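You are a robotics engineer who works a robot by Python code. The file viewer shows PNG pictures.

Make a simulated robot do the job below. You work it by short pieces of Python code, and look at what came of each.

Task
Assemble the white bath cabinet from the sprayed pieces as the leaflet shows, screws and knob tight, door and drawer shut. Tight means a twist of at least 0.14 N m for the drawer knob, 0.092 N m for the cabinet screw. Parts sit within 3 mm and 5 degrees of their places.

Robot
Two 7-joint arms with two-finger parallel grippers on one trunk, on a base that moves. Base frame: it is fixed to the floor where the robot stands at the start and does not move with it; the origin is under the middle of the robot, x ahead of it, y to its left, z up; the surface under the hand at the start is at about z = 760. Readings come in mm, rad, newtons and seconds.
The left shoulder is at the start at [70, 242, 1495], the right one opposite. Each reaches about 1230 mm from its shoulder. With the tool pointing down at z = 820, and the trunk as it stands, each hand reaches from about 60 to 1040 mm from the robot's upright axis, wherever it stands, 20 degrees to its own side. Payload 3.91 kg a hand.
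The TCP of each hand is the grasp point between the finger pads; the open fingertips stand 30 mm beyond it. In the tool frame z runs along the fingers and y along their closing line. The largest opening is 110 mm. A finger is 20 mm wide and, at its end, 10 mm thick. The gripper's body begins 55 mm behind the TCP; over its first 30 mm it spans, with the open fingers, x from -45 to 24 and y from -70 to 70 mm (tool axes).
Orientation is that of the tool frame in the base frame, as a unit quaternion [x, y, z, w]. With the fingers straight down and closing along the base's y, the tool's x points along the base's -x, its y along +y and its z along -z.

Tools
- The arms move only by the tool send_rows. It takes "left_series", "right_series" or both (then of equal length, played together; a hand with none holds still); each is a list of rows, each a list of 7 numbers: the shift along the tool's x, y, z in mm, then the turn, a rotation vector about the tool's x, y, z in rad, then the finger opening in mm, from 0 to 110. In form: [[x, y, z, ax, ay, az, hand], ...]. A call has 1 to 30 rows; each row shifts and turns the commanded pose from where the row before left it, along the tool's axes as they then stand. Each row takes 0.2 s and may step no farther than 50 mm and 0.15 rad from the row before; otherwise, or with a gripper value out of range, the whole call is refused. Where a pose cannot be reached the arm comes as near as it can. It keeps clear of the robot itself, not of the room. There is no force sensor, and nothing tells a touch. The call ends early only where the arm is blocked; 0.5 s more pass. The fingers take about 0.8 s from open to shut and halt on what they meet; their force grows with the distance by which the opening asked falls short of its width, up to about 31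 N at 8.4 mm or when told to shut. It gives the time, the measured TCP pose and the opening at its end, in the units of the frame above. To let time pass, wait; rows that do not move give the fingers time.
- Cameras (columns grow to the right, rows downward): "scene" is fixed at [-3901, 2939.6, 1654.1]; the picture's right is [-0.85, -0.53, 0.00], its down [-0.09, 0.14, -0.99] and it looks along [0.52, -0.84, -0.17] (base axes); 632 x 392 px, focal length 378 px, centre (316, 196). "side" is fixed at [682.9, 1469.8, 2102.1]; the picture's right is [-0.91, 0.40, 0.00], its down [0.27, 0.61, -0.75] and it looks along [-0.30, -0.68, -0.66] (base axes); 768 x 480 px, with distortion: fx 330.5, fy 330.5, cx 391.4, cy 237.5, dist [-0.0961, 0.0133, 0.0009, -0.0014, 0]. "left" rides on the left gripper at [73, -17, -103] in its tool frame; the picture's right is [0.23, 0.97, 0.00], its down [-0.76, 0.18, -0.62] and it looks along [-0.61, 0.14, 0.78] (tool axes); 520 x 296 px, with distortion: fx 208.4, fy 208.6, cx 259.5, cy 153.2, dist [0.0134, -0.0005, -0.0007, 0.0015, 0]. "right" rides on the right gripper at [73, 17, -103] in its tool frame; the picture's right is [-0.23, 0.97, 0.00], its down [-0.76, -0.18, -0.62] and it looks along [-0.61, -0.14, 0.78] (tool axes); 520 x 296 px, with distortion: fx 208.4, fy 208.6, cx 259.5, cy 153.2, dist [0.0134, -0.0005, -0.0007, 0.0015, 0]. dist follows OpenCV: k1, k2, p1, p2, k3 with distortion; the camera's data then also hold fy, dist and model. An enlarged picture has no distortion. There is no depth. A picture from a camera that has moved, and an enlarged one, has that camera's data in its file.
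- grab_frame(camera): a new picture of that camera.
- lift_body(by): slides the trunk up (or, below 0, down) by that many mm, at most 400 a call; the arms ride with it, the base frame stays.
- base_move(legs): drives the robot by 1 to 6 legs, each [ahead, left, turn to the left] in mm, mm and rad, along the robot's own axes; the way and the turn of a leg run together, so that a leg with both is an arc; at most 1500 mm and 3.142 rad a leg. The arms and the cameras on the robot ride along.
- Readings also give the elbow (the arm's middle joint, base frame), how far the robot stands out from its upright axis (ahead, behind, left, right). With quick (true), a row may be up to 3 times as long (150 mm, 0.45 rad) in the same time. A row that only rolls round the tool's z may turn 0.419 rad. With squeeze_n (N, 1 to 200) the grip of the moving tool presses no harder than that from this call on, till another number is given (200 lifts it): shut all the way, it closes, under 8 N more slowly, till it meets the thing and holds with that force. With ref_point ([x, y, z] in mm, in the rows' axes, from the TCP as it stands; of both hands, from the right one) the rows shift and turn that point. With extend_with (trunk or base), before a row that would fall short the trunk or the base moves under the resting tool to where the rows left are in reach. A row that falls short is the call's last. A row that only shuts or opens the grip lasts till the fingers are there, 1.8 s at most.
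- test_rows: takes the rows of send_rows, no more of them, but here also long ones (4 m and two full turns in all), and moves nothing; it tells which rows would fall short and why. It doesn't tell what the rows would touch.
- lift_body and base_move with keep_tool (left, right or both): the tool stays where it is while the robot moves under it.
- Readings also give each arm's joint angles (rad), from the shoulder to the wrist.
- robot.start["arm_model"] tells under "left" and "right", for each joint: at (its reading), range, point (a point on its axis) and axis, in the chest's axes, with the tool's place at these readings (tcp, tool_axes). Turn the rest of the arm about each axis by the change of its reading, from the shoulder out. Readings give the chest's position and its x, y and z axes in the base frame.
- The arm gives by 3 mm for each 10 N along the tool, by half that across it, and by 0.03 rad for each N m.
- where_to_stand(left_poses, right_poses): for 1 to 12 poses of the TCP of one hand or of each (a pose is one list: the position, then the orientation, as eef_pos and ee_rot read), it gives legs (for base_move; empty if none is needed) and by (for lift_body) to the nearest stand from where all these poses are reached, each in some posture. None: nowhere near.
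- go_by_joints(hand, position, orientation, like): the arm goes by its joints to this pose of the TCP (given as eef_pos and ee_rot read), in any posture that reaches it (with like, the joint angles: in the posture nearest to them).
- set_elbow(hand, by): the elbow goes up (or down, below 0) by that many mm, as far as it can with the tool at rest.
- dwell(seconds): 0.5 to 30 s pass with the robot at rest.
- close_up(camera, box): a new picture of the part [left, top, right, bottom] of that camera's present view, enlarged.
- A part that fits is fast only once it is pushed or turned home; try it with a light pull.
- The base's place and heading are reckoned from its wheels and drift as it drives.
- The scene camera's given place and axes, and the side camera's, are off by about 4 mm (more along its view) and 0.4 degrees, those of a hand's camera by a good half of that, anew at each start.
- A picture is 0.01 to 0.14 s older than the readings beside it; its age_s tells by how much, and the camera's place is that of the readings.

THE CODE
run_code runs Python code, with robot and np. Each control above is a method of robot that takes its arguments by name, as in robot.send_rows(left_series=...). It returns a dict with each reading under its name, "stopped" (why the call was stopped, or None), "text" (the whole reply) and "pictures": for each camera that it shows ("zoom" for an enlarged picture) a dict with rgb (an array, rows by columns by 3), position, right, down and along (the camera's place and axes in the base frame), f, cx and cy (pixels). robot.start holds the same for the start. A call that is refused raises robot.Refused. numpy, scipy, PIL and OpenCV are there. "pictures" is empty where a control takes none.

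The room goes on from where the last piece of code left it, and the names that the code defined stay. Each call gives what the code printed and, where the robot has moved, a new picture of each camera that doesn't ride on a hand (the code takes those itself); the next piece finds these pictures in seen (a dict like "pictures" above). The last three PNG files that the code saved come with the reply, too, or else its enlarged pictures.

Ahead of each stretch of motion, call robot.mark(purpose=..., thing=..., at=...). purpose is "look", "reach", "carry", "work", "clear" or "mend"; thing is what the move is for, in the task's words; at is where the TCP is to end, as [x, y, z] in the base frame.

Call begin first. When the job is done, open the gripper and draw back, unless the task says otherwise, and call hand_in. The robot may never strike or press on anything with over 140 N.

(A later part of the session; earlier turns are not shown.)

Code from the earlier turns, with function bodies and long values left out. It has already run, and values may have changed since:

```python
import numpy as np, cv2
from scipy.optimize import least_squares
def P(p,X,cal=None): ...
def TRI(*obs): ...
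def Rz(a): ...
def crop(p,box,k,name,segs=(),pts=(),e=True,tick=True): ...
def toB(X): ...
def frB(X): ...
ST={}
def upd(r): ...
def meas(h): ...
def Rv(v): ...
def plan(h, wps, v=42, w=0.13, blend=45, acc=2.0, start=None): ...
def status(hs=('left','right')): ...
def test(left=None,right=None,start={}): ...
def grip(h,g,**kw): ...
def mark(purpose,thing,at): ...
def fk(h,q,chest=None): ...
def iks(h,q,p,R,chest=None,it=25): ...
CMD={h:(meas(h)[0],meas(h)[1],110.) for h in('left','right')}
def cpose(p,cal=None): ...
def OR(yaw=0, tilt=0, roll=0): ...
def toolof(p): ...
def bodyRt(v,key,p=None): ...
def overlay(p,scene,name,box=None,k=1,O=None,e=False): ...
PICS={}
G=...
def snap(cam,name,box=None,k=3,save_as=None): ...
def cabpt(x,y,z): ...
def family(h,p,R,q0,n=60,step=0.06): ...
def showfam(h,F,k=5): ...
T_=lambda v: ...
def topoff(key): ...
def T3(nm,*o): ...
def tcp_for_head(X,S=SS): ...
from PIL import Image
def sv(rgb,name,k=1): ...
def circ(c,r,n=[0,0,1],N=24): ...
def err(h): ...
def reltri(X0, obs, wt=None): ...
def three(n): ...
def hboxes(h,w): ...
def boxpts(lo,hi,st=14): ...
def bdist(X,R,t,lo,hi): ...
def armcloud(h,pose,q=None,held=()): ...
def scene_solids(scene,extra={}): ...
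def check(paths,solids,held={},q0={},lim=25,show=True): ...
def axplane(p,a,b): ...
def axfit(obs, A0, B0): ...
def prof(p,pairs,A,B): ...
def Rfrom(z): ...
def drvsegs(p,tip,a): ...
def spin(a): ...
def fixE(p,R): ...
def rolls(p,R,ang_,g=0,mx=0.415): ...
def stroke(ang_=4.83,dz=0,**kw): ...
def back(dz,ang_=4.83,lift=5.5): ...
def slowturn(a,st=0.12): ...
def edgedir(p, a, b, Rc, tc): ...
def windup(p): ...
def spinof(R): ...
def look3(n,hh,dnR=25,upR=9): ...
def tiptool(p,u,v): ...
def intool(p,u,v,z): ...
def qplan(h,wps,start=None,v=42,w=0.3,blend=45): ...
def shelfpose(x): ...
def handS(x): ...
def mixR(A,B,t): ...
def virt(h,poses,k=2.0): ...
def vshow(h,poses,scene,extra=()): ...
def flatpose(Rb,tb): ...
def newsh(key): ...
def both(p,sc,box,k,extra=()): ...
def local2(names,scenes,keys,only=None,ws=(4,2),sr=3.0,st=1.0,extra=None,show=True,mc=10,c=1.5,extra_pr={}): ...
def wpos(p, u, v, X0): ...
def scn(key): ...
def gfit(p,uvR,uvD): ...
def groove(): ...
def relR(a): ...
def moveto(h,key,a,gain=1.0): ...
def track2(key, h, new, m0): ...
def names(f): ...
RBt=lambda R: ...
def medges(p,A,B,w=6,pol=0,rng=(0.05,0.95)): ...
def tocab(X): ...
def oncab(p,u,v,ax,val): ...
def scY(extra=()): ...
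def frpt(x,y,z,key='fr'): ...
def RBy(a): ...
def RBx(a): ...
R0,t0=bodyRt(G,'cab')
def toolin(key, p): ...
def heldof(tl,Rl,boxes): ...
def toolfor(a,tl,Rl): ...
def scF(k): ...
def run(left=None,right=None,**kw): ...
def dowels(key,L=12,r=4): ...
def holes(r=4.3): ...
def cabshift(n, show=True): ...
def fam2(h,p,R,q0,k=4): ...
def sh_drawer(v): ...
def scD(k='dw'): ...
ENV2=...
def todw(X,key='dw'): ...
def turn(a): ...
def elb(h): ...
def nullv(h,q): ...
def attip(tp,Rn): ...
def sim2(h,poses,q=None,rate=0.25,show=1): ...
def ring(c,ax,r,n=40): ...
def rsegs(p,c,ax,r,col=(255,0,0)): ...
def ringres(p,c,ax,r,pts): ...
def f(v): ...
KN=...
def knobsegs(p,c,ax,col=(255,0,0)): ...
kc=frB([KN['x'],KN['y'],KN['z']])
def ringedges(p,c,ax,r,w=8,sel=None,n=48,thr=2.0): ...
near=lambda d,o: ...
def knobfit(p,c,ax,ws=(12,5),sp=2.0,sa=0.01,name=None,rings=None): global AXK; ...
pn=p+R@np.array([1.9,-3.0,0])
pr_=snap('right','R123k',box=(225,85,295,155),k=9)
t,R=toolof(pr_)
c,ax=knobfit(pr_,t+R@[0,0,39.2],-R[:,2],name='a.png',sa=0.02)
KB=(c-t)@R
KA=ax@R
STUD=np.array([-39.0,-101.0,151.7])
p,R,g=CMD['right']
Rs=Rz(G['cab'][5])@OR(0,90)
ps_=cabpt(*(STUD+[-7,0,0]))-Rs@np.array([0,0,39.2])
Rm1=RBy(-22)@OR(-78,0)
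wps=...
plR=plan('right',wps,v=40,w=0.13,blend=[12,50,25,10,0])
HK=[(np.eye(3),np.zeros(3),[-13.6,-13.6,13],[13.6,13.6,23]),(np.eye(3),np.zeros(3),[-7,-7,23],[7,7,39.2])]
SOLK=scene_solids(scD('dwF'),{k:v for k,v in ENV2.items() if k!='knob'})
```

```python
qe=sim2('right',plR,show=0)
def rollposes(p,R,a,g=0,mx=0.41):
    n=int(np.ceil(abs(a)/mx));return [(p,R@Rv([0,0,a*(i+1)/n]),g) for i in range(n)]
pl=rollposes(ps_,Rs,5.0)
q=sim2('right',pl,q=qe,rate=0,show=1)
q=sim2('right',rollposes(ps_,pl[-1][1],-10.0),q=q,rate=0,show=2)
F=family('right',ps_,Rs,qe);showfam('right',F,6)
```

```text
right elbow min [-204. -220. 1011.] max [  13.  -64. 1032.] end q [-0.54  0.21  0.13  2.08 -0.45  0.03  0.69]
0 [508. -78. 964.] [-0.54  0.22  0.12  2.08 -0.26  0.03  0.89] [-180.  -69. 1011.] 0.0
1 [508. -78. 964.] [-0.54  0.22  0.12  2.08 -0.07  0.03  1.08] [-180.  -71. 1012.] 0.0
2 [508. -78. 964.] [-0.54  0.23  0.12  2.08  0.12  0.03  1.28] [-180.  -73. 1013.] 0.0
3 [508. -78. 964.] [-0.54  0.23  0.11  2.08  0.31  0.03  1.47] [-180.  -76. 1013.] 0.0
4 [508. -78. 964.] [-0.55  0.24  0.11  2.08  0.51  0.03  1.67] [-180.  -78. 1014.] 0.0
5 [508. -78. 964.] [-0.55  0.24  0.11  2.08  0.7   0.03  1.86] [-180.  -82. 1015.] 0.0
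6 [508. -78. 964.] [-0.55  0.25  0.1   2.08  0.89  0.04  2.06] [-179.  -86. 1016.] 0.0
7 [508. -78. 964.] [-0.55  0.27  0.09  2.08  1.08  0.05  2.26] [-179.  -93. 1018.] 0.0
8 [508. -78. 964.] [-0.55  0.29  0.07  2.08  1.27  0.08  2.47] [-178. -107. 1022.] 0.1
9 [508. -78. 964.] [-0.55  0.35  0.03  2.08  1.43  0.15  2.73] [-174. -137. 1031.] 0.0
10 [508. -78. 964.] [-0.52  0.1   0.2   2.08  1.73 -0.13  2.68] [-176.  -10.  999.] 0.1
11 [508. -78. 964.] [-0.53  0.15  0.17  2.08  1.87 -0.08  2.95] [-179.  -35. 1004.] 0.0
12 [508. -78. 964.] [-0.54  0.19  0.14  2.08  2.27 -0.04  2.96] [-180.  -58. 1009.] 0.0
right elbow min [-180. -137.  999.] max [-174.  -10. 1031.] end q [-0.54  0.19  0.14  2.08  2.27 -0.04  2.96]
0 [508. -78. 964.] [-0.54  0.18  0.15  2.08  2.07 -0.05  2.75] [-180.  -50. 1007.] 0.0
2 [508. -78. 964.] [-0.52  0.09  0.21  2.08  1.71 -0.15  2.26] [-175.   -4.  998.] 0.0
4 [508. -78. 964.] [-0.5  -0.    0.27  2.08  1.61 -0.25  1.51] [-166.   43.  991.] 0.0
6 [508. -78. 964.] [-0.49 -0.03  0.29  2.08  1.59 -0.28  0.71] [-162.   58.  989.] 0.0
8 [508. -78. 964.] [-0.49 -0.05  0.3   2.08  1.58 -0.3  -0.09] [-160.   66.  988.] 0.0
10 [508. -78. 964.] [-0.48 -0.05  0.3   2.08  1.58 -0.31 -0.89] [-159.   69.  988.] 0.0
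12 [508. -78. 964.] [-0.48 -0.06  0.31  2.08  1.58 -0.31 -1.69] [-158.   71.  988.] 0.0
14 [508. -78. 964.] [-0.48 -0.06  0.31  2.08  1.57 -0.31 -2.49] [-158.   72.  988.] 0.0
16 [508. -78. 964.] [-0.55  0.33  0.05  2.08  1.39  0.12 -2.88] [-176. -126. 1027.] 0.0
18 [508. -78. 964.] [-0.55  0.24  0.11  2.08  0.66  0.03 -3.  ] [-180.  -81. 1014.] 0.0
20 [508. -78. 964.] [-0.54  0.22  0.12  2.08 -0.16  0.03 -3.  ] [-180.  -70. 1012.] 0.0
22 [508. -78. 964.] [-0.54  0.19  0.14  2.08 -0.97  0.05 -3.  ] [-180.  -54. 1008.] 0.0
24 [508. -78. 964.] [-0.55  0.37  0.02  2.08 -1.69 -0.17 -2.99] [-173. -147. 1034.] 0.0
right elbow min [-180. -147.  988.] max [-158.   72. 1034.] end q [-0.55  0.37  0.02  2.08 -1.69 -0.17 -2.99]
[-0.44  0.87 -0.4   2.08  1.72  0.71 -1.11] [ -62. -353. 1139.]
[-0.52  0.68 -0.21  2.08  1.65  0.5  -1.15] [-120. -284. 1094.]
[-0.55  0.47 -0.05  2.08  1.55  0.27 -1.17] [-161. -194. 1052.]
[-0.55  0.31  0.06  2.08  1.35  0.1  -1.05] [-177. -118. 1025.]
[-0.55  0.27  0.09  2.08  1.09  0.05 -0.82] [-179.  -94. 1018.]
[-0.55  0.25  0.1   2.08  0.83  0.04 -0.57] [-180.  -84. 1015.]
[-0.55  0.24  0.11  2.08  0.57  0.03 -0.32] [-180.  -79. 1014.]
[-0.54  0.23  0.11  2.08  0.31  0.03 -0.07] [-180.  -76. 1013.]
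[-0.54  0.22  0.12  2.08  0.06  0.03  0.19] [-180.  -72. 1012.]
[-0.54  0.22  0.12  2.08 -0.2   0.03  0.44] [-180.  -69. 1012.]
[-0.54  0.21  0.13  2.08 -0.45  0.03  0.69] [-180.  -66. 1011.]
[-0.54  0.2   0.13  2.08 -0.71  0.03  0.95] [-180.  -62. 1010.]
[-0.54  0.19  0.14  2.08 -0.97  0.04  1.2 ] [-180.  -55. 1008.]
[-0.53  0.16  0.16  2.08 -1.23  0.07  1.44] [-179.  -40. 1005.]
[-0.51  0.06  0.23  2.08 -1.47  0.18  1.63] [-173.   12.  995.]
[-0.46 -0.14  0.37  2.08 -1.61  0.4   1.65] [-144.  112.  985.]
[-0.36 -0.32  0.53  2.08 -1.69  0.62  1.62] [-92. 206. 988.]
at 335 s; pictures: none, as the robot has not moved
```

```python
for q0_ in ([-0.55,0.55,-0.11,2.08,1.6,0.36,-1.17],[-0.55,0.47,-0.05,2.08,1.55,0.27,-1.17],[-0.48,-0.07,0.32,2.08,1.57,-0.32,-1.5]):
    q,e=iks('right',q0_,ps_,Rs,it=100);print('start',q.round(2),toB(fk('right',q)[2][3]).round())
    Rr=Rs;a=2.65-q[6]
    for k in range(3):
        pl=rollposes(ps_,Rr,a);q=sim2('right',pl,q=q,rate=0,show=0);Rr=pl[-1][1]
        pl=rollposes(ps_,Rr,-5.3);q=sim2('right',pl,q=q,rate=0,show=0);Rr=pl[-1][1];a=5.3
```

```text
start [-0.55  0.55 -0.11  2.08  1.59  0.36 -1.17] [-148. -230. 1067.]
right elbow min [-154. -227. 1060.] max [-149. -213. 1065.] end q [-0.55  0.52 -0.08  2.08  1.57  0.32  2.65]
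right elbow min [-174. -213. 1032.] max [-155. -142. 1059.] end q [-0.55  0.36  0.03  2.08  1.44  0.16 -2.61]
right elbow min [-168. -210. 1042.] max [-155. -169. 1058.] end q [-0.55  0.51 -0.08  2.08  1.57  0.31  2.65]
right elbow min [-180. -209. 1015.] max [-156.  -83. 1058.] end q [-0.55  0.24  0.1   2.08  0.77  0.04 -1.99]
right elbow min [-179. -209. 1017.] max [-156.  -89. 1058.] end q [-0.55  0.51 -0.07  2.08  1.57  0.31  2.65]
right elbow min [-180. -207. 1014.] max [-157.  -79. 1057.] end q [-0.55  0.24  0.11  2.08  0.53  0.03 -1.76]
start [-0.55  0.47 -0.05  2.08  1.54  0.27 -1.17] [-161. -193. 1051.]
right elbow min [-160. -210. 1053.] max [-155. -198. 1058.] end q [-0.55  0.51 -0.08  2.08  1.57  0.31  2.65]
right elbow min [-180. -209. 1015.] max [-156.  -83. 1058.] end q [-0.55  0.24  0.1   2.08  0.77  0.04 -2.  ]
right elbow min [-179. -209. 1017.] max [-156.  -89. 1058.] end q [-0.55  0.51 -0.07  2.08  1.57  0.31  2.65]
right elbow min [-180. -207. 1014.] max [-157.  -79. 1057.] end q [-0.55  0.24  0.11  2.08  0.53  0.03 -1.76]
right elbow min [-180. -208. 1015.] max [-156.  -82. 1057.] end q [-0.55  0.5  -0.07  2.08  1.56  0.31  2.65]
right elbow min [-180. -206. 1013.] max [-157.  -77. 1056.] end q [-0.54  0.23  0.11  2.08  0.41  0.03 -1.64]
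start [-0.48 -0.07  0.32  2.08  1.57 -0.32 -1.49] [-156.   77.  987.]
right elbow min [-158.   71.  987.] max [-156.   77.  988.] end q [-0.48 -0.06  0.31  2.08  1.58 -0.31  2.65]
right elbow min [-158.   72.  988.] max [-158.   74.  988.] end q [-0.48 -0.06  0.31  2.08  1.57 -0.31 -2.65]
right elbow min [-180.  -56.  988.] max [-158.   72. 1008.] end q [-0.54  0.19  0.14  2.08  2.22 -0.04  2.14]
right elbow min [-179.  -48.  988.] max [-158.   71. 1006.] end q [-0.48 -0.06  0.31  2.08  1.58 -0.31 -2.65]
right elbow min [-180.  -64.  988.] max [-159.   69. 1010.] end q [-0.54  0.21  0.13  2.08  2.56 -0.03  1.82]
right elbow min [-180.  -60.  988.] max [-159.   70. 1009.] end q [-0.48 -0.05  0.31  2.08  1.58 -0.31 -2.65]
at 335 s; pictures: none, as the robot has not moved
```

```python
p,R,g=CMD['right']
def carryK(t1,y1,t2,y2,yw,ly=0):
    Ra=RBy(-t1)@OR(y1,0);Rb=RBx(ly)@RBy(-t2)@OR(y2,0)
    wps=[(p+[0,0,32],R,0,16),(frB([490,-255,895]),Ra,0),(frB([478,yw,945]),Rb,0),(ps_-R0[:,0]*18,Rs,0),(ps_,Rs,0,10)]
    return plan('right',wps,v=40,w=0.135,blend=[12,45,45,10,0])
for a in ((18,-75,45,0,-150),(22,-70,40,0,-130),(22,-70,55,0,-130),(15,-70,35,0,-130),(22,-70,45,15,-130)):
    pl=carryK(*a);print(a,len(pl));q=sim2('right',pl,show=0);print(toB(fk('right',q)[2][3]).round())
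```

```text
(18, -75, 45, 0, -150) 23
right elbow min [-198. -303. 1012.] max [  13.  -67. 1116.] end q [-0.54  0.22  0.12  2.08 -0.23  0.03  0.47]
[-180.  -69. 1012.]
(22, -70, 40, 0, -130) 23
right elbow min [-198. -300. 1011.] max [  13.  -67. 1108.] end q [-0.54  0.22  0.12  2.08 -0.24  0.03  0.48]
[-180.  -69. 1011.]
(22, -70, 55, 0, -130) 22
right elbow min [-198. -262. 1011.] max [  13.  -67. 1093.] end q [-0.54  0.22  0.12  2.08 -0.26  0.03  0.5 ]
[-180.  -69. 1011.]
(15, -70, 35, 0, -130) 24
right elbow min [-198. -315. 1011.] max [  13.  -67. 1114.] end q [-0.54  0.22  0.12  2.08 -0.24  0.03  0.49]
[-180.  -69. 1011.]
(22, -70, 45, 15, -130) 25
right elbow min [-198. -327. 1012.] max [  13.  -67. 1133.] end q [-0.54  0.22  0.12  2.08 -0.23  0.03  0.47]
[-180.  -69. 1012.]
at 335 s; pictures: none, as the robot has not moved
```

```python
Rs=Rz(G['cab'][5])@OR(0,90,180)
def basepose(x,R): return cabpt(*(STUD+[x,0,0]))-R@np.array([0,0,38.8])
Ry_=Rz(-18)@Rs
Ra=RBx(-14)@RBy(-16)@OR(-98,0)
wps=[(p+[0,0,32],R,0,16),(frB([490,-275,890]),Ra,0),(basepose(-22,Ry_),Ry_,0)]
plR=plan('right',wps,v=40,w=0.135,blend=[12,50,0]);print(len(plR))
q=sim2('right',plR,show=2)
check({'right':plR},SOLK,held={'right':HK},lim=40)
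F=family('right',plR[-1][0],Ry_,q);showfam('right',F,3)
```

```text
22
0 [ 499. -337.  821.] [-0.18  0.5   0.29  1.68  0.52 -1.63  1.37] [  13. -217. 1012.] 0.0
2 [ 496. -321.  856.] [-0.22  0.48  0.31  1.8   0.47 -1.62  1.43] [  -7. -208. 1010.] 0.0
4 [ 491. -277.  886.] [-0.29  0.38  0.33  1.98  0.31 -1.48  1.56] [ -50. -162.  996.] 0.0
6 [ 491. -246.  900.] [-0.32  0.26  0.39  2.05  0.33 -1.36  1.65] [ -69. -103.  979.] 0.0
8 [ 491. -220.  909.] [-0.33  0.15  0.45  2.09  0.41 -1.24  1.72] [-80. -45. 968.] 0.0
10 [ 492. -194.  918.] [-0.34  0.03  0.5   2.12  0.5  -1.11  1.77] [-88.  16. 963.] 0.0
12 [ 493. -169.  927.] [-0.35 -0.08  0.53  2.14  0.6  -0.96  1.81] [-93.  78. 964.] 0.0
14 [ 494. -143.  937.] [-0.36 -0.18  0.54  2.14  0.71 -0.79  1.84] [-99. 131. 972.] 0.1
16 [ 494. -117.  946.] [-0.41 -0.23  0.49  2.14  0.82 -0.57  1.9 ] [-117.  158.  983.] 0.0
18 [495. -91. 955.] [-0.46 -0.23  0.39  2.13  0.93 -0.31  1.98] [-141.  162.  993.] 0.0
20 [496. -70. 962.] [-0.49 -0.19  0.27  2.11  0.94 -0.05  2.13] [-160.  145.  997.] 0.0
right elbow min [-161. -219.  963.] max [  13.  164. 1014.] end q [-0.5  -0.19  0.25  2.11  0.87 -0.01  2.23]
right N 22 end q [-0.47 -0.29  0.33  2.11  1.49 -0.12  1.55] elbowB [-142.  194. 1002.] ikerr 0.1 margins {2: 0.05}
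   near ('right', 'arm', 'wall') (32.1, 0)
   near ('right', 'hand', 'wall') (21.3, 0)
   near ('right', 'wrist', 'wall') (14.3, 0)
   near ('right', 'hand', 'bench') (29.7, 0)
   near ('right', 'held', 'bench') (21.5, 0)
   near ('right', 'hand', 'block') (17.2, 0)
   near ('right', 'held', 'block') (9.0, 0)
   near ('right', 'held', 'dwF') (27.1, 19)
   near ('right', 'hand', 'dwF') (34.0, 19)
   near ('right', 'arm', 'post') (-72.2, 17)
   near ('Lhand', 'Rhand') (25.3, 21)
[-0.5  -0.18  0.25  2.11  0.11 -0.01  2.99] [-162.  140.  998.]
[-0.5  -0.18  0.25  2.11  0.23 -0.01  2.86] [-162.  141.  998.]
[-0.5  -0.18  0.25  2.11  0.36 -0.01  2.74] [-162.  141.  998.]
[-0.5  -0.18  0.25  2.11  0.49 -0.01  2.61] [-162.  141.  998.]
[-0.5  -0.18  0.25  2.11  0.62 -0.01  2.48] [-162.  142.  998.]
[-0.5  -0.19  0.25  2.11  0.74 -0.01  2.35] [-162.  142.  998.]
[-0.5  -0.19  0.25  2.11  0.87 -0.01  2.23] [-161.  143.  998.]
[-0.5  -0.19  0.25  2.11  1.   -0.01  2.1 ] [-161.  144.  998.]
[-0.5  -0.19  0.25  2.11  1.12 -0.01  1.97] [-161.  146.  998.]
[-0.5  -0.2   0.26  2.11  1.25 -0.02  1.84] [-160.  148.  998.]
[-0.49 -0.21  0.27  2.11  1.37 -0.03  1.71] [-158.  154.  998.]
[-0.48 -0.25  0.29  2.11  1.48 -0.07  1.59] [-151.  173. 1000.]
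[-0.45 -0.34  0.37  2.11  1.49 -0.17  1.52] [-130.  217. 1005.]
at 335 s; pictures: none, as the robot has not moved
```

```python
Rs=Rz(G['cab'][5])@OR(0,90)
p,R,g=CMD['right']
ps_=basepose(-20,Rs)
Rm1=RBy(-22)@OR(-78,0)
wps=[(p+[0,0,32],R,0,16),(frB([490,-270,900]),Rm1,0),(ps_-R0[:,0]*10+frB([0,-35,0]),mixR(Rm1,Rs,0.85),0),(ps_,Rs,0)]
plR=plan('right',wps,v=40,w=0.13,blend=[12,50,25,0])
check({'right':plR},SOLK,held={'right':HK},lim=30)
r=test(right=plR);assert 'every row is in reach' in r['text']
mark('carry','drawer knob',ps_)
run(right=plR);print('elbow',elb('right'));print([l for l in ST['text'].split('\n') if 'allow' in l])
```

```text
right N 20 end q [-0.57  0.2   0.14  2.09 -0.46  0.04  0.69] elbowB [-192.  -62. 1016.] ikerr 0.1 margins {}
   near ('right', 'hand', 'wall') (21.3, 0)
   near ('right', 'wrist', 'wall') (14.3, 0)
   near ('right', 'hand', 'bench') (29.9, 0)
   near ('right', 'held', 'bench') (21.7, 0)
   near ('right', 'hand', 'block') (17.4, 0)
   near ('right', 'held', 'block') (9.2, 0)
   near ('right', 'held', 'dwF') (27.5, 19)
test 20 every row is in reach
t 339.5 rows 20
right pos [502.7   3.  963.4] B [496.3  -80.01 963.4 ] err [ 0.81 -1.86 -0.23] rot err mrad [ 1.8 -4.1 -0.2] w 25.9 q [-0.571, 0.194, 0.148, 2.065, -0.391, 0.082, 0.632] elbow [-182.1, -84.2, 1028.0]
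elbow [-196.  -55. 1018.]
["right joints allow a turn about the tool's z of: [4.014, -2.618]"]
at 339 s; pictures: scene, side
```

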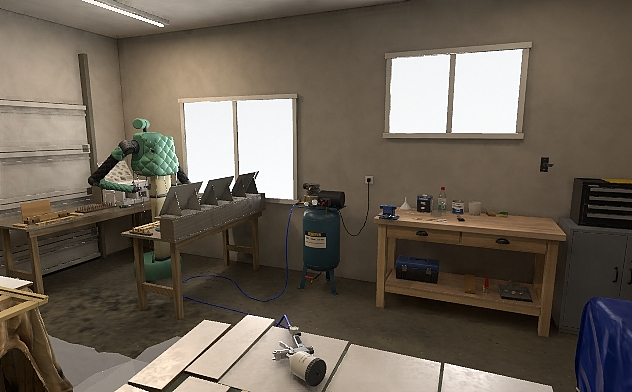

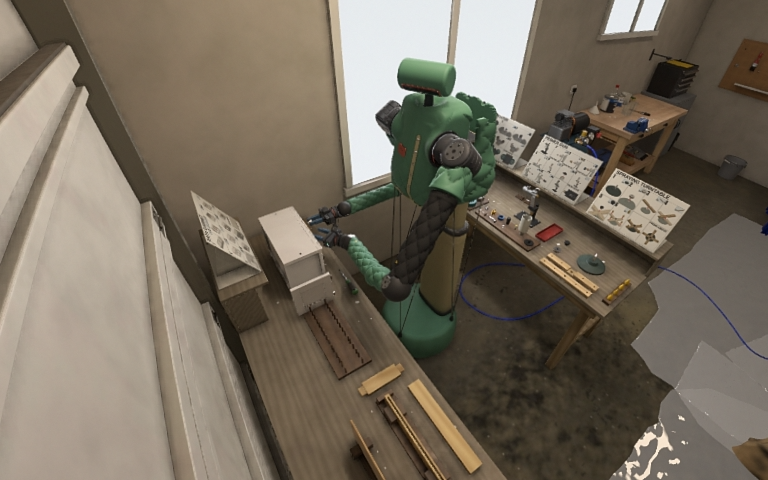

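```python
F=family('right',CMD['right'][0],CMD['right'][1],ST['right_joint angles']);showfam('right',F[:45] if isinstance(F,list) else F,5)
r=robot.set_elbow(hand='right',by=55);upd(r);print(r['stopped'],'elbow',elb('right'));status(['right']);print([l for l in ST['text'].split('\n') if 'allow' in l or 'elbow' in l])
pL=snap('left','L124',k=3);pR=snap('right','R124',k=3)
sc=scD('dwF')
overlay(pL,sc,'a.png',e=True);overlay(pR,sc,'b.png',e=True)
```

```text
[-0.4   0.96 -0.5   2.08  1.73  0.81 -1.07] [ -39. -378. 1169.]
[-0.5   0.82 -0.33  2.08  1.67  0.65 -1.1 ] [ -91. -333. 1133.]
[-0.55  0.66 -0.18  2.08  1.6   0.47 -1.12] [-137. -271. 1096.]
[-0.58  0.49 -0.05  2.08  1.5   0.29 -1.11] [-171. -198. 1062.]
[-0.58  0.36  0.04  2.08  1.33  0.15 -1.01] [-186. -135. 1039.]
[-0.57  0.3   0.08  2.08  1.11  0.09 -0.82] [-190. -106. 1030.]
[-0.57  0.27  0.1   2.08  0.9   0.06 -0.62] [-191.  -93. 1026.]
[-0.57  0.25  0.11  2.08  0.68  0.05 -0.41] [-191.  -85. 1024.]
[-0.57  0.24  0.11  2.08  0.46  0.05 -0.21] [-191.  -79. 1022.]
None elbow [-163. -227. 1075.]
right pos [502.6   3.5 962.2] B [496.28 -79.5  962.2 ] err [ 0.71 -1.36 -1.43] rot err mrad [ 4.3 -1.  -3. ] w 25.9 q [-0.581, 0.548, -0.094, 2.066, 1.461, 0.368, -1.033] elbow [-123.3, -241.3, 1088.0]
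['left_elbow: [331.2, 741.2, 1134.9]', 'right_elbow: [-123.3, -241.3, 1088.0]']
at 342 s; pictures: scene, side, a.png, b.png
```

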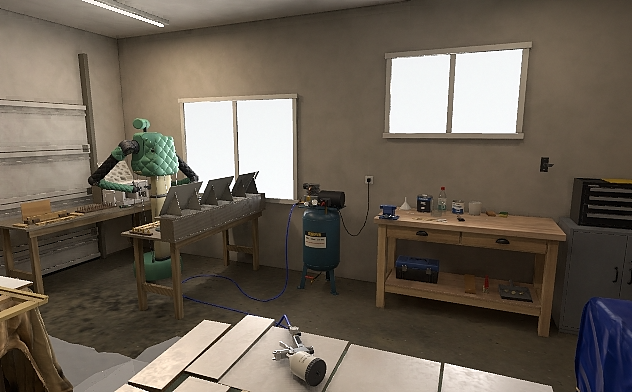

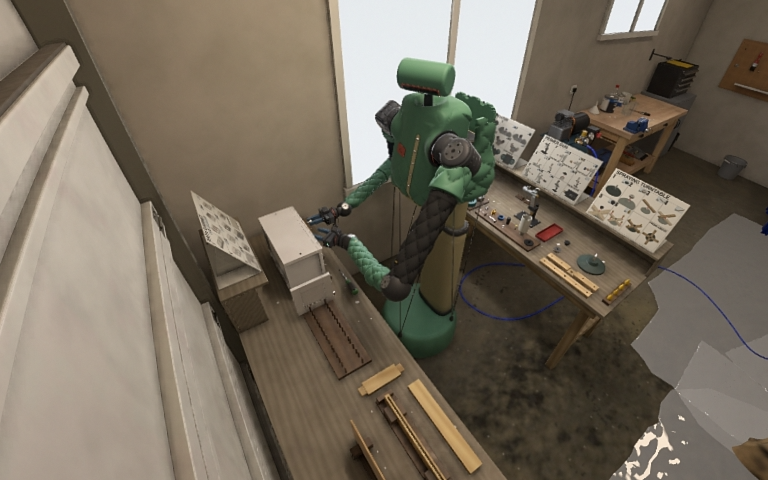

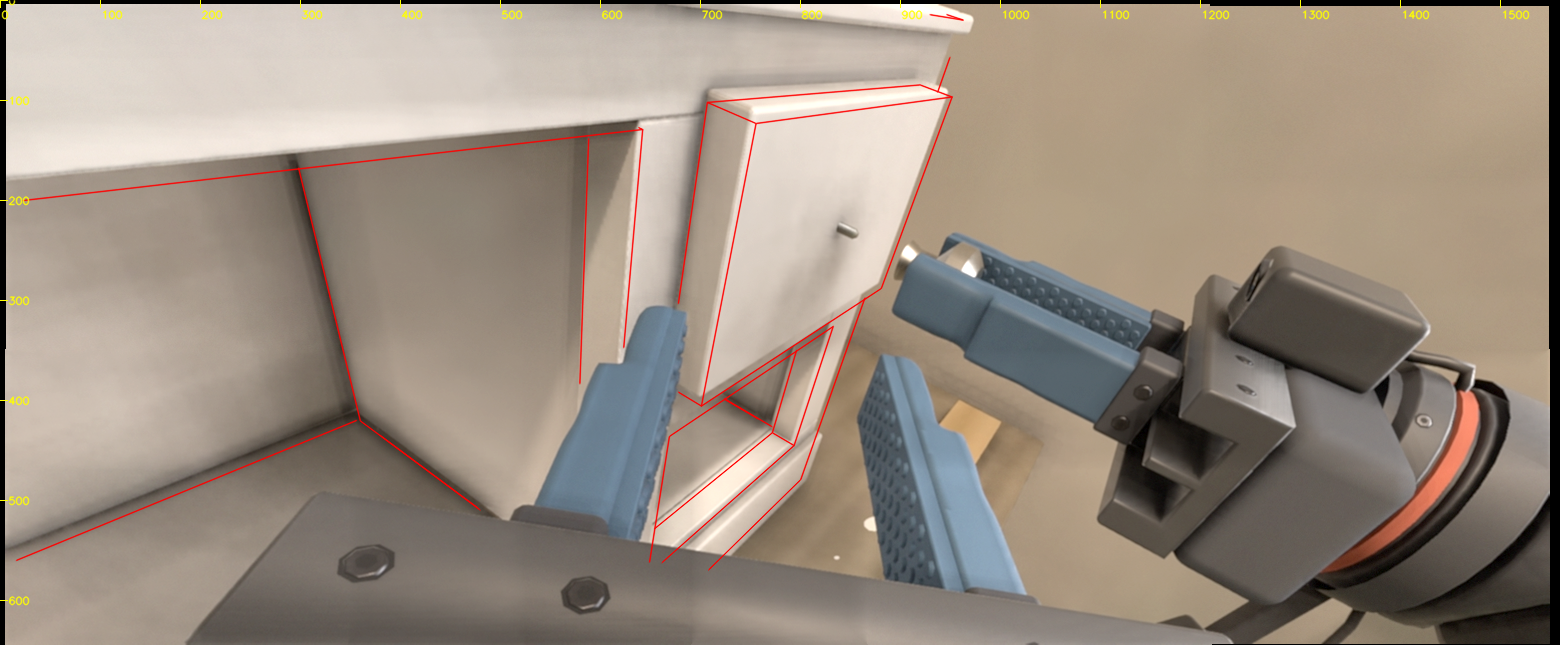

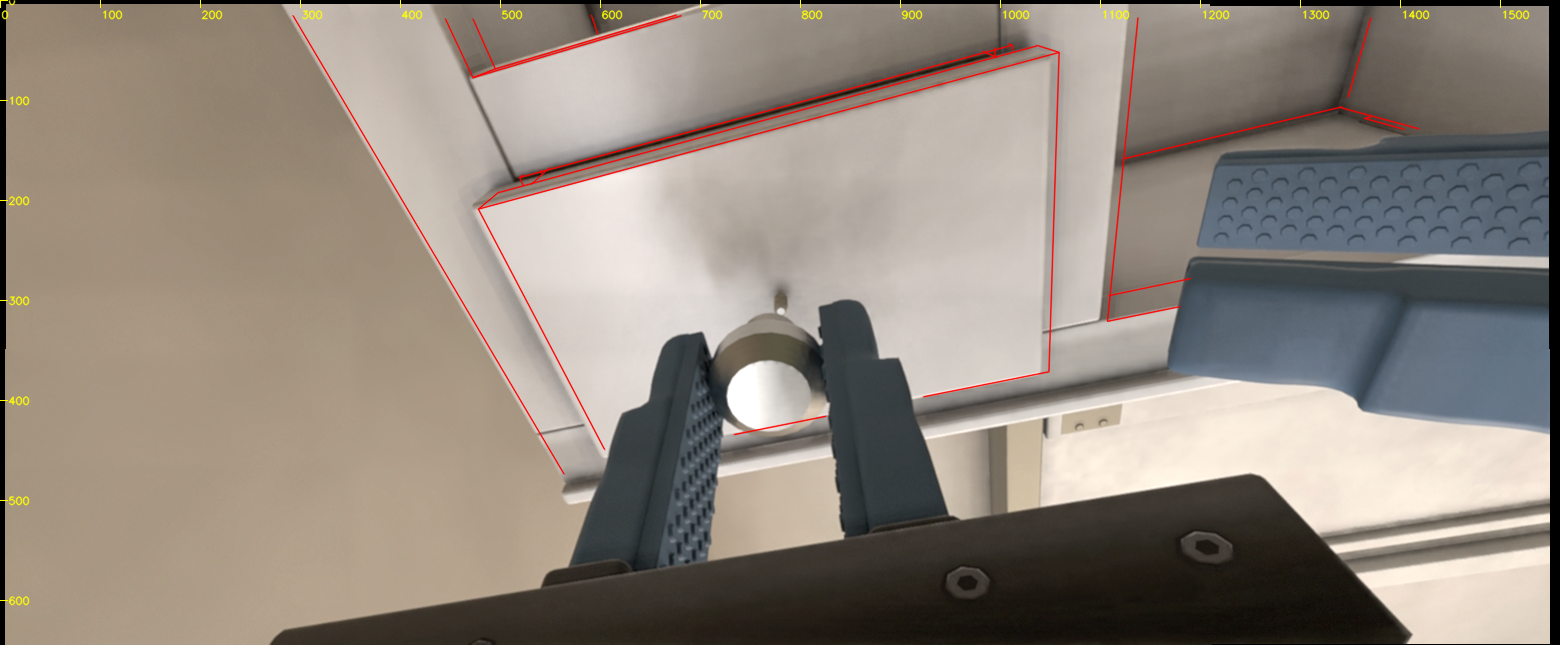

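```python
u=local2(['L124','R124'],[sc]*2,{'dwF':[.3,.5,.3,0.2,0.2,0.2]},ws=(16,8,4,2),sr=5,st=2)
pl_=snap('left','L124k',box=(272,62,336,106),k=12);pl_['dp']=PICS['L124']['dp']
pr_=snap('right','R124k',box=(228,88,288,150),k=10);pr_['dp']=PICS['R124']['dp']
def truetool(p):
    t,R=toolof(p);o0=np.array(p['position'],float);d=p.get('dp')
    if d is not None:
        dR=Rv(d[:3]*1e-3);t=o0+d[3:]+dR@(t-o0);R=dR@R
    return t,R
t,R=truetool(pr_);print('tool in cab',tocab(t),(R0.T@R).round(4))
c,ax=knobfit(pr_,t+R@KB,R@KA,ws=(6,3),sp=0.5,sa=0.01)
print('knob base tool',(c-t)@R,ax@R,'cab',tocab(c))
def studsegs(p,tip,col=(0,255,0)):
    a=-R0[:,0];return rsegs(p,tip,a,1.0,col)+rsegs(p,tip-a*1.2,a,2,col)+rsegs(p,tip-a*8,a,2,col)
st=cabpt(*STUD)
a=crop(pl_,[0,0,768,528],1.17,None,knobsegs(pl_,c,ax)+studsegs(pl_,st));b=crop(pr_,[0,0,600,620],1,None,knobsegs(pr_,c,ax)+studsegs(pr_,st))
a2=crop(pl_,[0,0,768,528],1.17,None);b2=crop(pr_,[0,0,600,620],1,None)
Image.fromarray(np.vstack([np.hstack([a[:617],b[:617]]),np.hstack([a2[:617],b2[:617]])])).save('a.png')
```

```text
dwF [-16.44, -100.51, 109.67, -0.22, -0.23, 0.06] +- [0.15, 0.14, 0.1, 0.06, 0.13, 0.1]
dp_L124 [0.1, 7.57, 3.01, -2.67, 0.41, -0.29] +- [0.7, 0.89, 0.83, 0.26, 0.26, 0.11]
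dp_R124 [-8.46, 5.22, 6.05, -1.13, 0.21, 1.56] +- [0.66, 2.11, 0.88, 0.19, 0.24, 0.43]
rms 1.29 max 2.33
tool in cab [ -96.86 -103.01  151.67] [[-0.01 -0.01  1.  ]
 [-0.    1.    0.  ]
 [-1.   -0.   -0.01]]
knob base tool [ 0.39 -0.13 39.12] [-0.01 -0.01 -1.  ] cab [ -57.74 -102.95  151.08]
at 342 s; pictures: a.png
```

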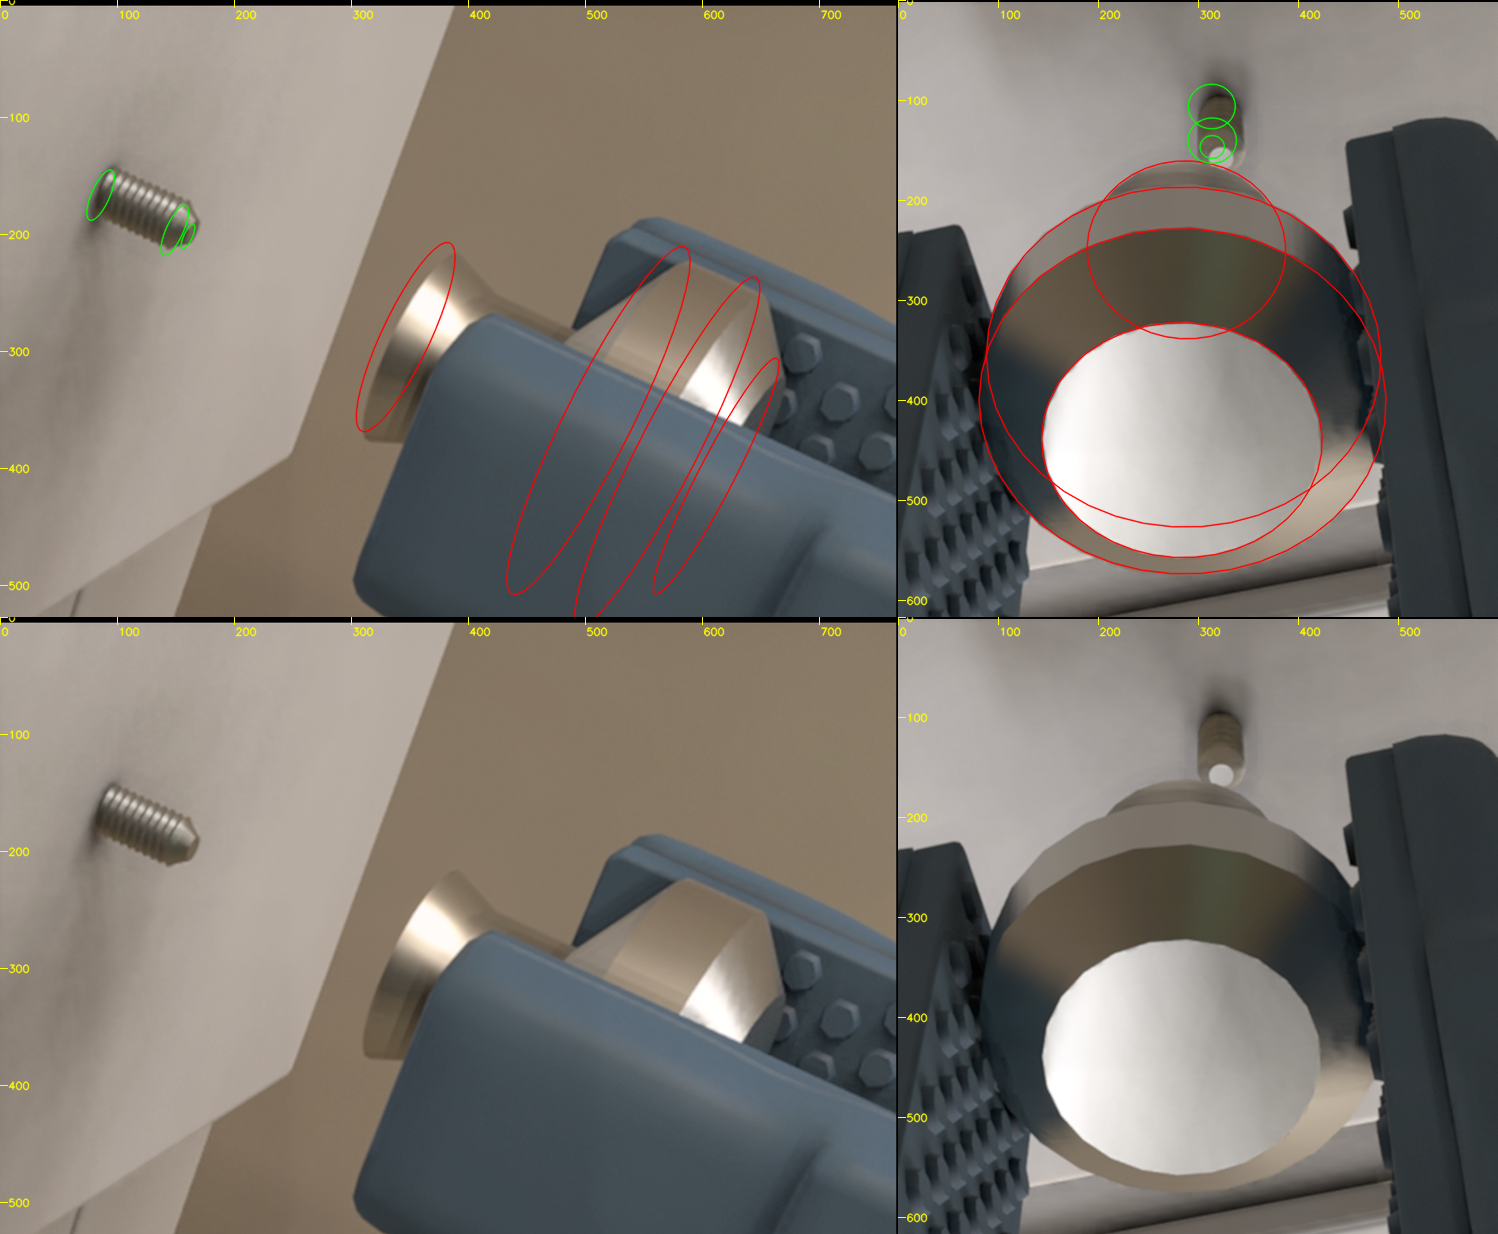

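```python
def rel2(X0,obs):
    def res(d):
        out=[]
        for p,a,b in obs:
            k=np.linalg.norm(X0-cpose(p)[0])/p['f'];out+=list(((P(p,X0+R0@d)-P(p,X0))-(np.array(b)-np.array(a)))*k)
        return np.array(out)
    s=least_squares(res,np.zeros(3));print('rel (cab axes)',s.x.round(2),'res',s.fun.round(2));return s.x
print(P(pl_,c),P(pr_,c),P(pl_,st),P(pr_,st))
Xs,r=TRI((pl_,165,199),(pr_,323,158));print('stud tip',tocab(Xs),r)
Xk,r=TRI((pl_,*(P(pl_,c)+[3,8])),(pr_,*(P(pr_,c)+[0,1])));print('knob base',tocab(Xk),r)
d=rel2(Xs,[(pl_,(165,199),P(pl_,c)+[3,8]),(pr_,(323,158),P(pr_,c)+[0,1])])
print('tool axis in cab',R0.T@R[:,2],'meas',R0.T@meas('right')[1][:,2],'knob axis',R0.T@ax, 'drawer axis',R0.T@bodyRt(G,'dwF')[0][:,0])
np.set_printoptions(precision=4,suppress=True);print(R0.T@R[:,2],R0.T@meas('right')[1][:,2],R0.T@ax);np.set_printoptions(precision=2,suppress=True)
```

```text
[346.46 288.85] [287.96 252.02] [160.22 201.82] [313.76 146.56]
stud tip [ -39.65 -100.37  152.45] [0.11, 0.11]
knob base [ -58.37 -102.83  150.72] [0.13, 0.13]
rel (cab axes) [-18.72  -2.46  -1.73] res [ 0.02 -0.01  0.01 -0.02]
tool axis in cab [ 1.    0.   -0.01] meas [ 1. -0.  0.] knob axis [-1.   -0.01  0.01] drawer axis [1. 0. 0.]
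[ 1.      0.0049 -0.0052] [ 1.     -0.003   0.0016] [-0.9998 -0.0107  0.015 ]
at 342 s; pictures: none, as the robot has not moved
```

```python
p,R,g=CMD['right']
pn=p+R0@np.array([16.5,2.4,1.6])
mark('carry','drawer knob',pn)
run(right=plan('right',[(p+R0@np.array([8,2.4,1.6]),R,0),(pn,R,0)],v=5,blend=3));print('elbow',elb('right'))
def lookK(n,c0=None):
    global pl_,pr_
    pl_=snap('left','L%dk'%n,box=(268,60,322,104),k=14);pl_['dp']=PICS['L124']['dp']
    pr_=snap('right','R%dk'%n,box=(228,88,288,150),k=10)
    a=crop(pl_,[0,0,756,616],1,None);b=crop(pr_,[0,0,600,616],1,None)
    return np.hstack([a,b])
im=lookK(125);Image.fromarray(im).save('a.png')
```

```text
t 344.1 rows 6
right pos [519.2  10.5 963.6] B [513.81 -75.34 963.6 ] err [ 1.48  0.41 -1.63] rot err mrad [ 4.6 -3.9 -0.2] w 25.9 q [-0.548, 0.525, -0.089, 2.056, 1.497, 0.335, -1.082] elbow [-114.3, -234.5, 1073.6]
elbow [-153. -215. 1062.]
at 344 s; pictures: scene, side, a.png
```

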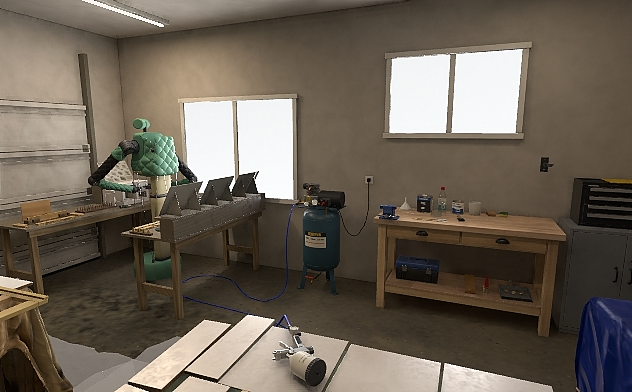

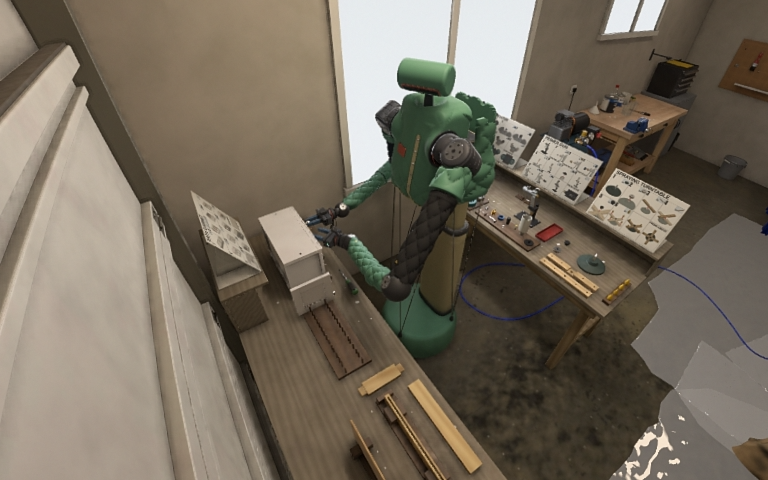

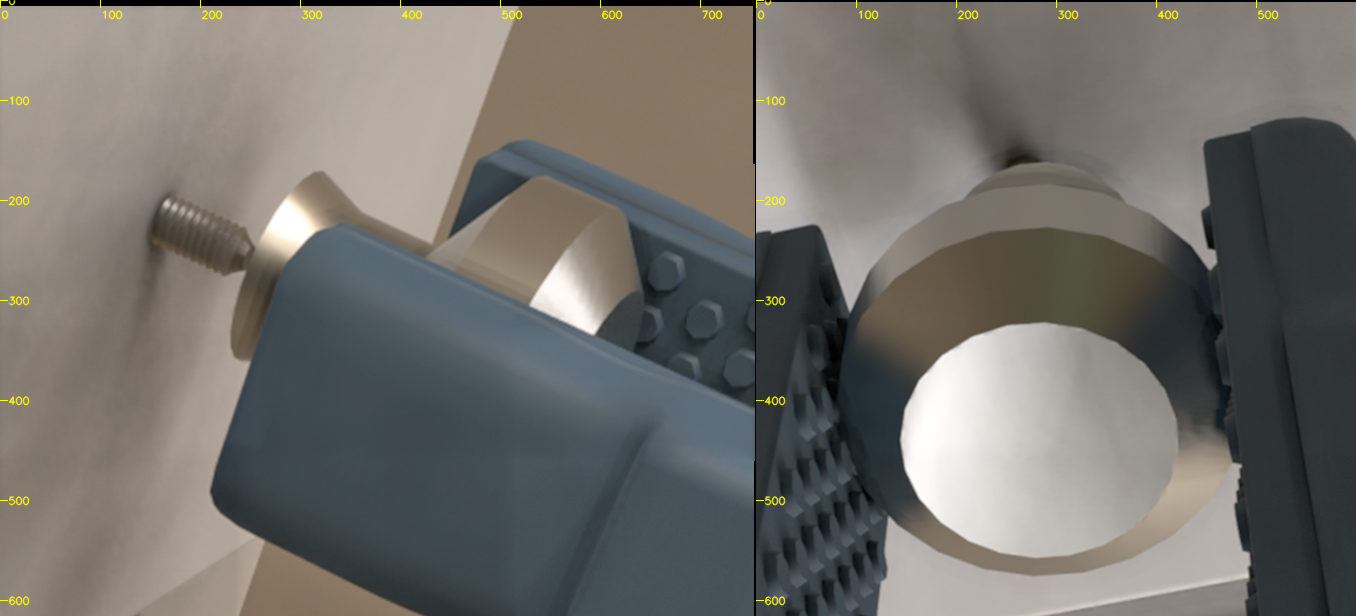

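```python
def studpos(n,guess_dp=None):
    pR=snap('right','R%d'%n,k=3)
    if guess_dp is not None: pR['dp']=np.array(guess_dp).copy()
    u=local2(['R%d'%n],[sc],{'dwF':[.01,.01,.01,.001,.001,.001]},ws=(16,8,4,2),sr=6,st=2,show=False)
    return pR
pR=studpos(125);pr_['dp']=pR['dp'];print(pR['dp'])
t,R=truetool(pr_);c=t+R@np.array([0.39,-0.13,39.12]);print('knob base by scene fit',tocab(c),'vs (124 fit) -57.74 -102.95 151.08 <-> rel -18.72 -2.46 -1.73')
print('rel',tocab(c)-np.array([-57.74,-102.95,151.08])+[-18.72,-2.46,-1.73])
print(P(pr_,Xs+R0[:,0]*8),P(PICS['R124k'],Xs+R0[:,0]*8),P(pl_,Xs),P(pl_,c))
kl=np.array([(320+236)/2-1,(171+358)/2-1.5])
d=rel2(Xs,[(pl_,(252,256),kl),(pr_,P(pr_,Xs)+[268-P(pr_,Xs+R0[:,0]*8)[0],0],P(pr_,c)+[0,1])])
a=crop(pl_,[0,0,756,616],1,None,knobsegs(pl_,Xs+R0@d,ax)+studsegs(pl_,Xs));b=crop(pr_,[0,0,600,616],1,None,knobsegs(pr_,c,ax)+studsegs(pr_,Xs))
Image.fromarray(np.hstack([a,b])).save('a.png')
```

```text
[-3.81  1.23  1.66 -1.13  0.28 -0.01]
knob base by scene fit [-41.67 -99.05 153.75] vs (124 fit) -57.74 -102.95 151.08 <-> rel -18.72 -2.46 -1.73
rel [-2.65  1.44  0.94]
[268.3 180.4] [322.49 115.86] [233.36 232.28] [253.73 229.75]
rel (cab axes) [-2.74  1.47  0.92] res [ 0.08 -0.05  0.03 -0.1 ]
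at 344 s; pictures: a.png
```

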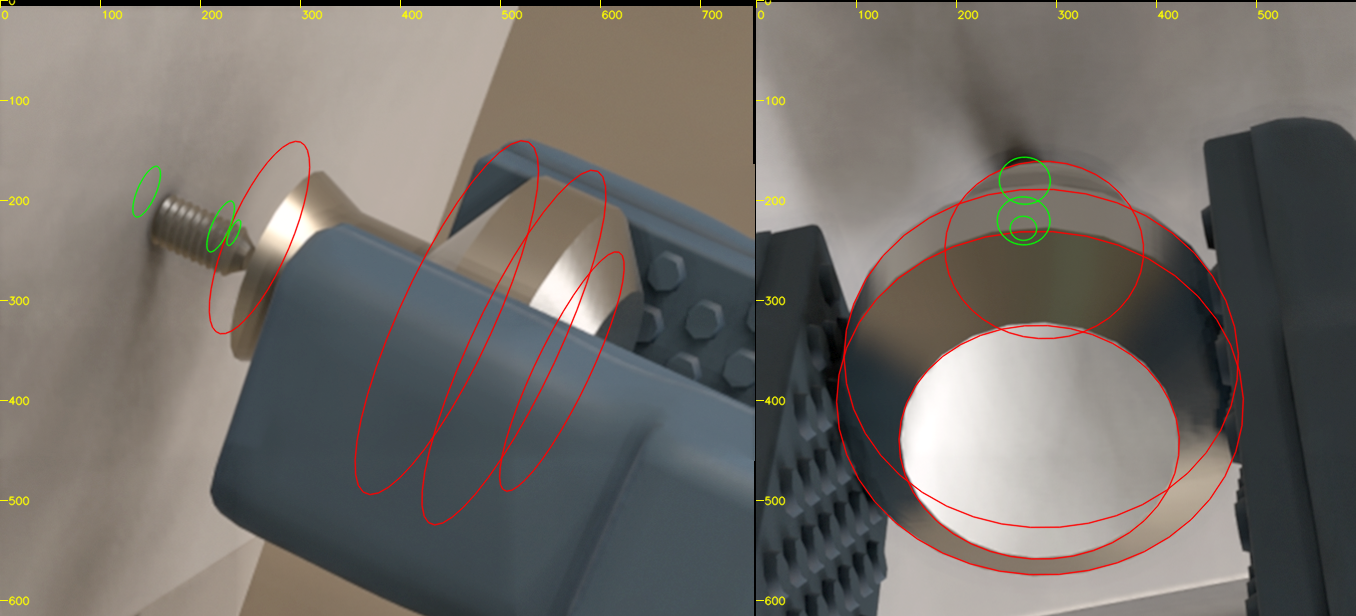

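```python
p,R,g=CMD['right']
pn=p+R0@np.array([1.3,-1.0,-0.9])
run(right=plan('right',[(pn,R,0)],v=2.0))
REF=np.array([-57.74,-102.95,151.08])-np.array([-18.72,-2.46,-1.73])
def knobrel(n):
    im=lookK(n);pR=studpos(n);pr_['dp']=pR['dp'];t,R=truetool(pr_);c=t+R@np.array([0.39,-0.13,39.12])
    print('rel knob base',(tocab(c)-REF).round(2),'tool axis pt',(tocab(t+R[:,2]*39.12)-REF).round(2),'axis mrad',(R0.T@R[:,2]*1e3).round(1)[1:]);Image.fromarray(im).save('a.png');return t,R
t,R=knobrel(126)
```

```text
t 344.8 rows 3
right pos [519.8  10.2 964.3] B [514.35 -75.73 964.3 ] err [ 0.62  0.87 -0.03] rot err mrad [ 3.2 -4.   1.2] w 25.9 q [-0.546, 0.527, -0.089, 2.054, 1.496, 0.335, -1.079] elbow [-115.7, -230.9, 1075.7]
rel knob base [-1.58  0.53  0.43] tool axis pt [-1.58  0.66  0.82] axis mrad [0.9 0.6]
at 345 s; pictures: scene, side, a.png
```

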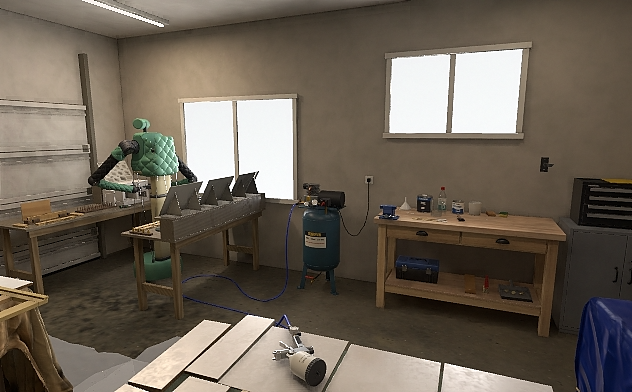

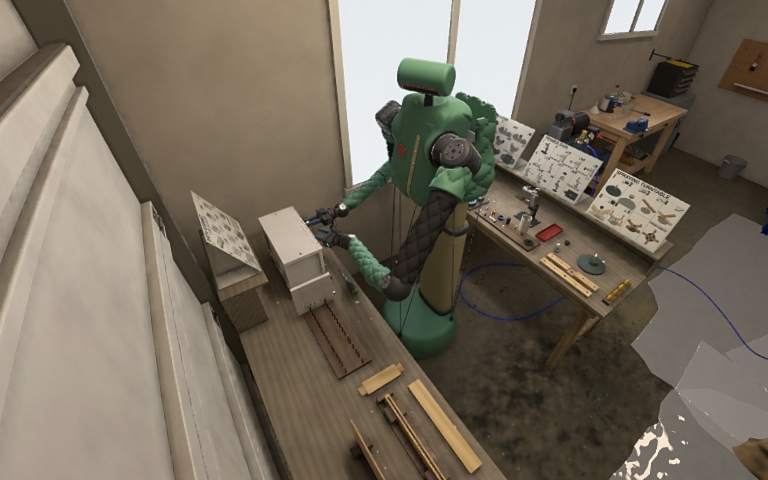

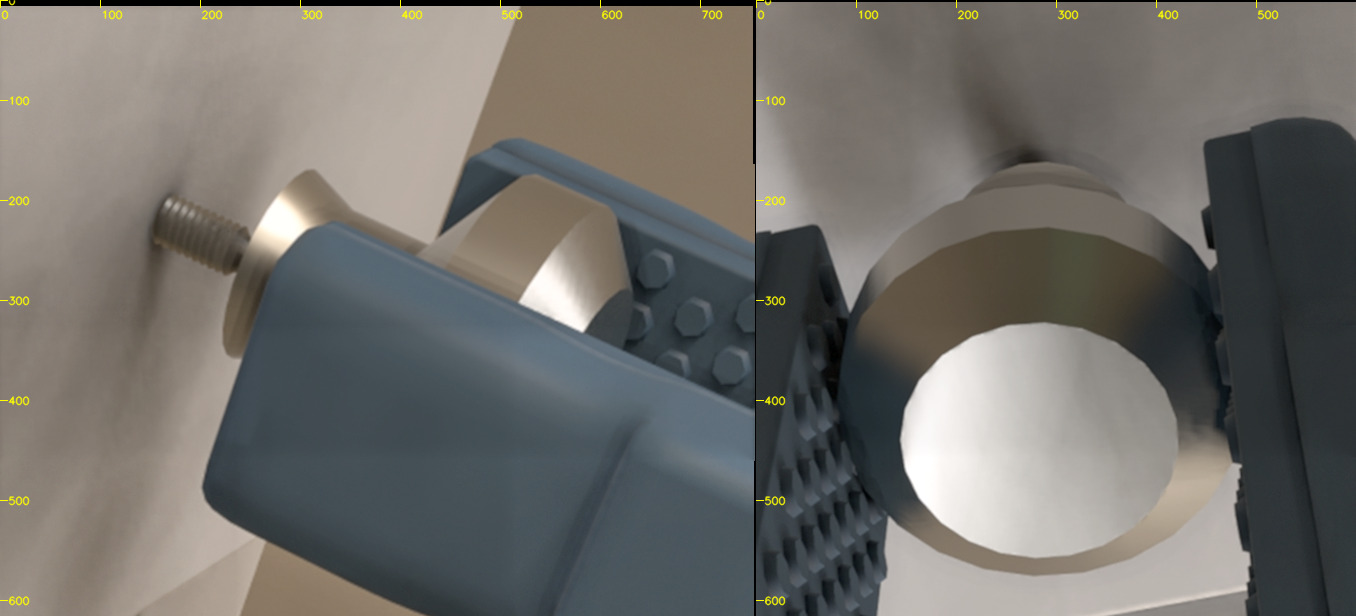

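```python
p,R,g=CMD['right']
pn=p+R0@np.array([4.6,-0.55,-0.65])
mark('carry','drawer knob',pn)
run(right=plan('right',[(p+R0@np.array([1.0,-0.55,-0.65]),R,0),(pn,R,0)],v=1.6,blend=0.3))
t,R=knobrel(127)
```

```text
t 346.1 rows 6
right pos [523.6   9.3 963.1] B [517.95 -77.25 963.1 ] err [-0.2  -0.28 -0.58] rot err mrad [ 3.2 -4.   1.2] w 25.9 q [-0.538, 0.527, -0.091, 2.047, 1.494, 0.335, -1.075] elbow [-108.1, -231.1, 1072.4]
rel knob base [ 1.88 -0.2  -0.5 ] tool axis pt [ 1.88 -0.07 -0.11] axis mrad [ 0.8 -1.5]
at 346 s; pictures: scene, side, a.png
```

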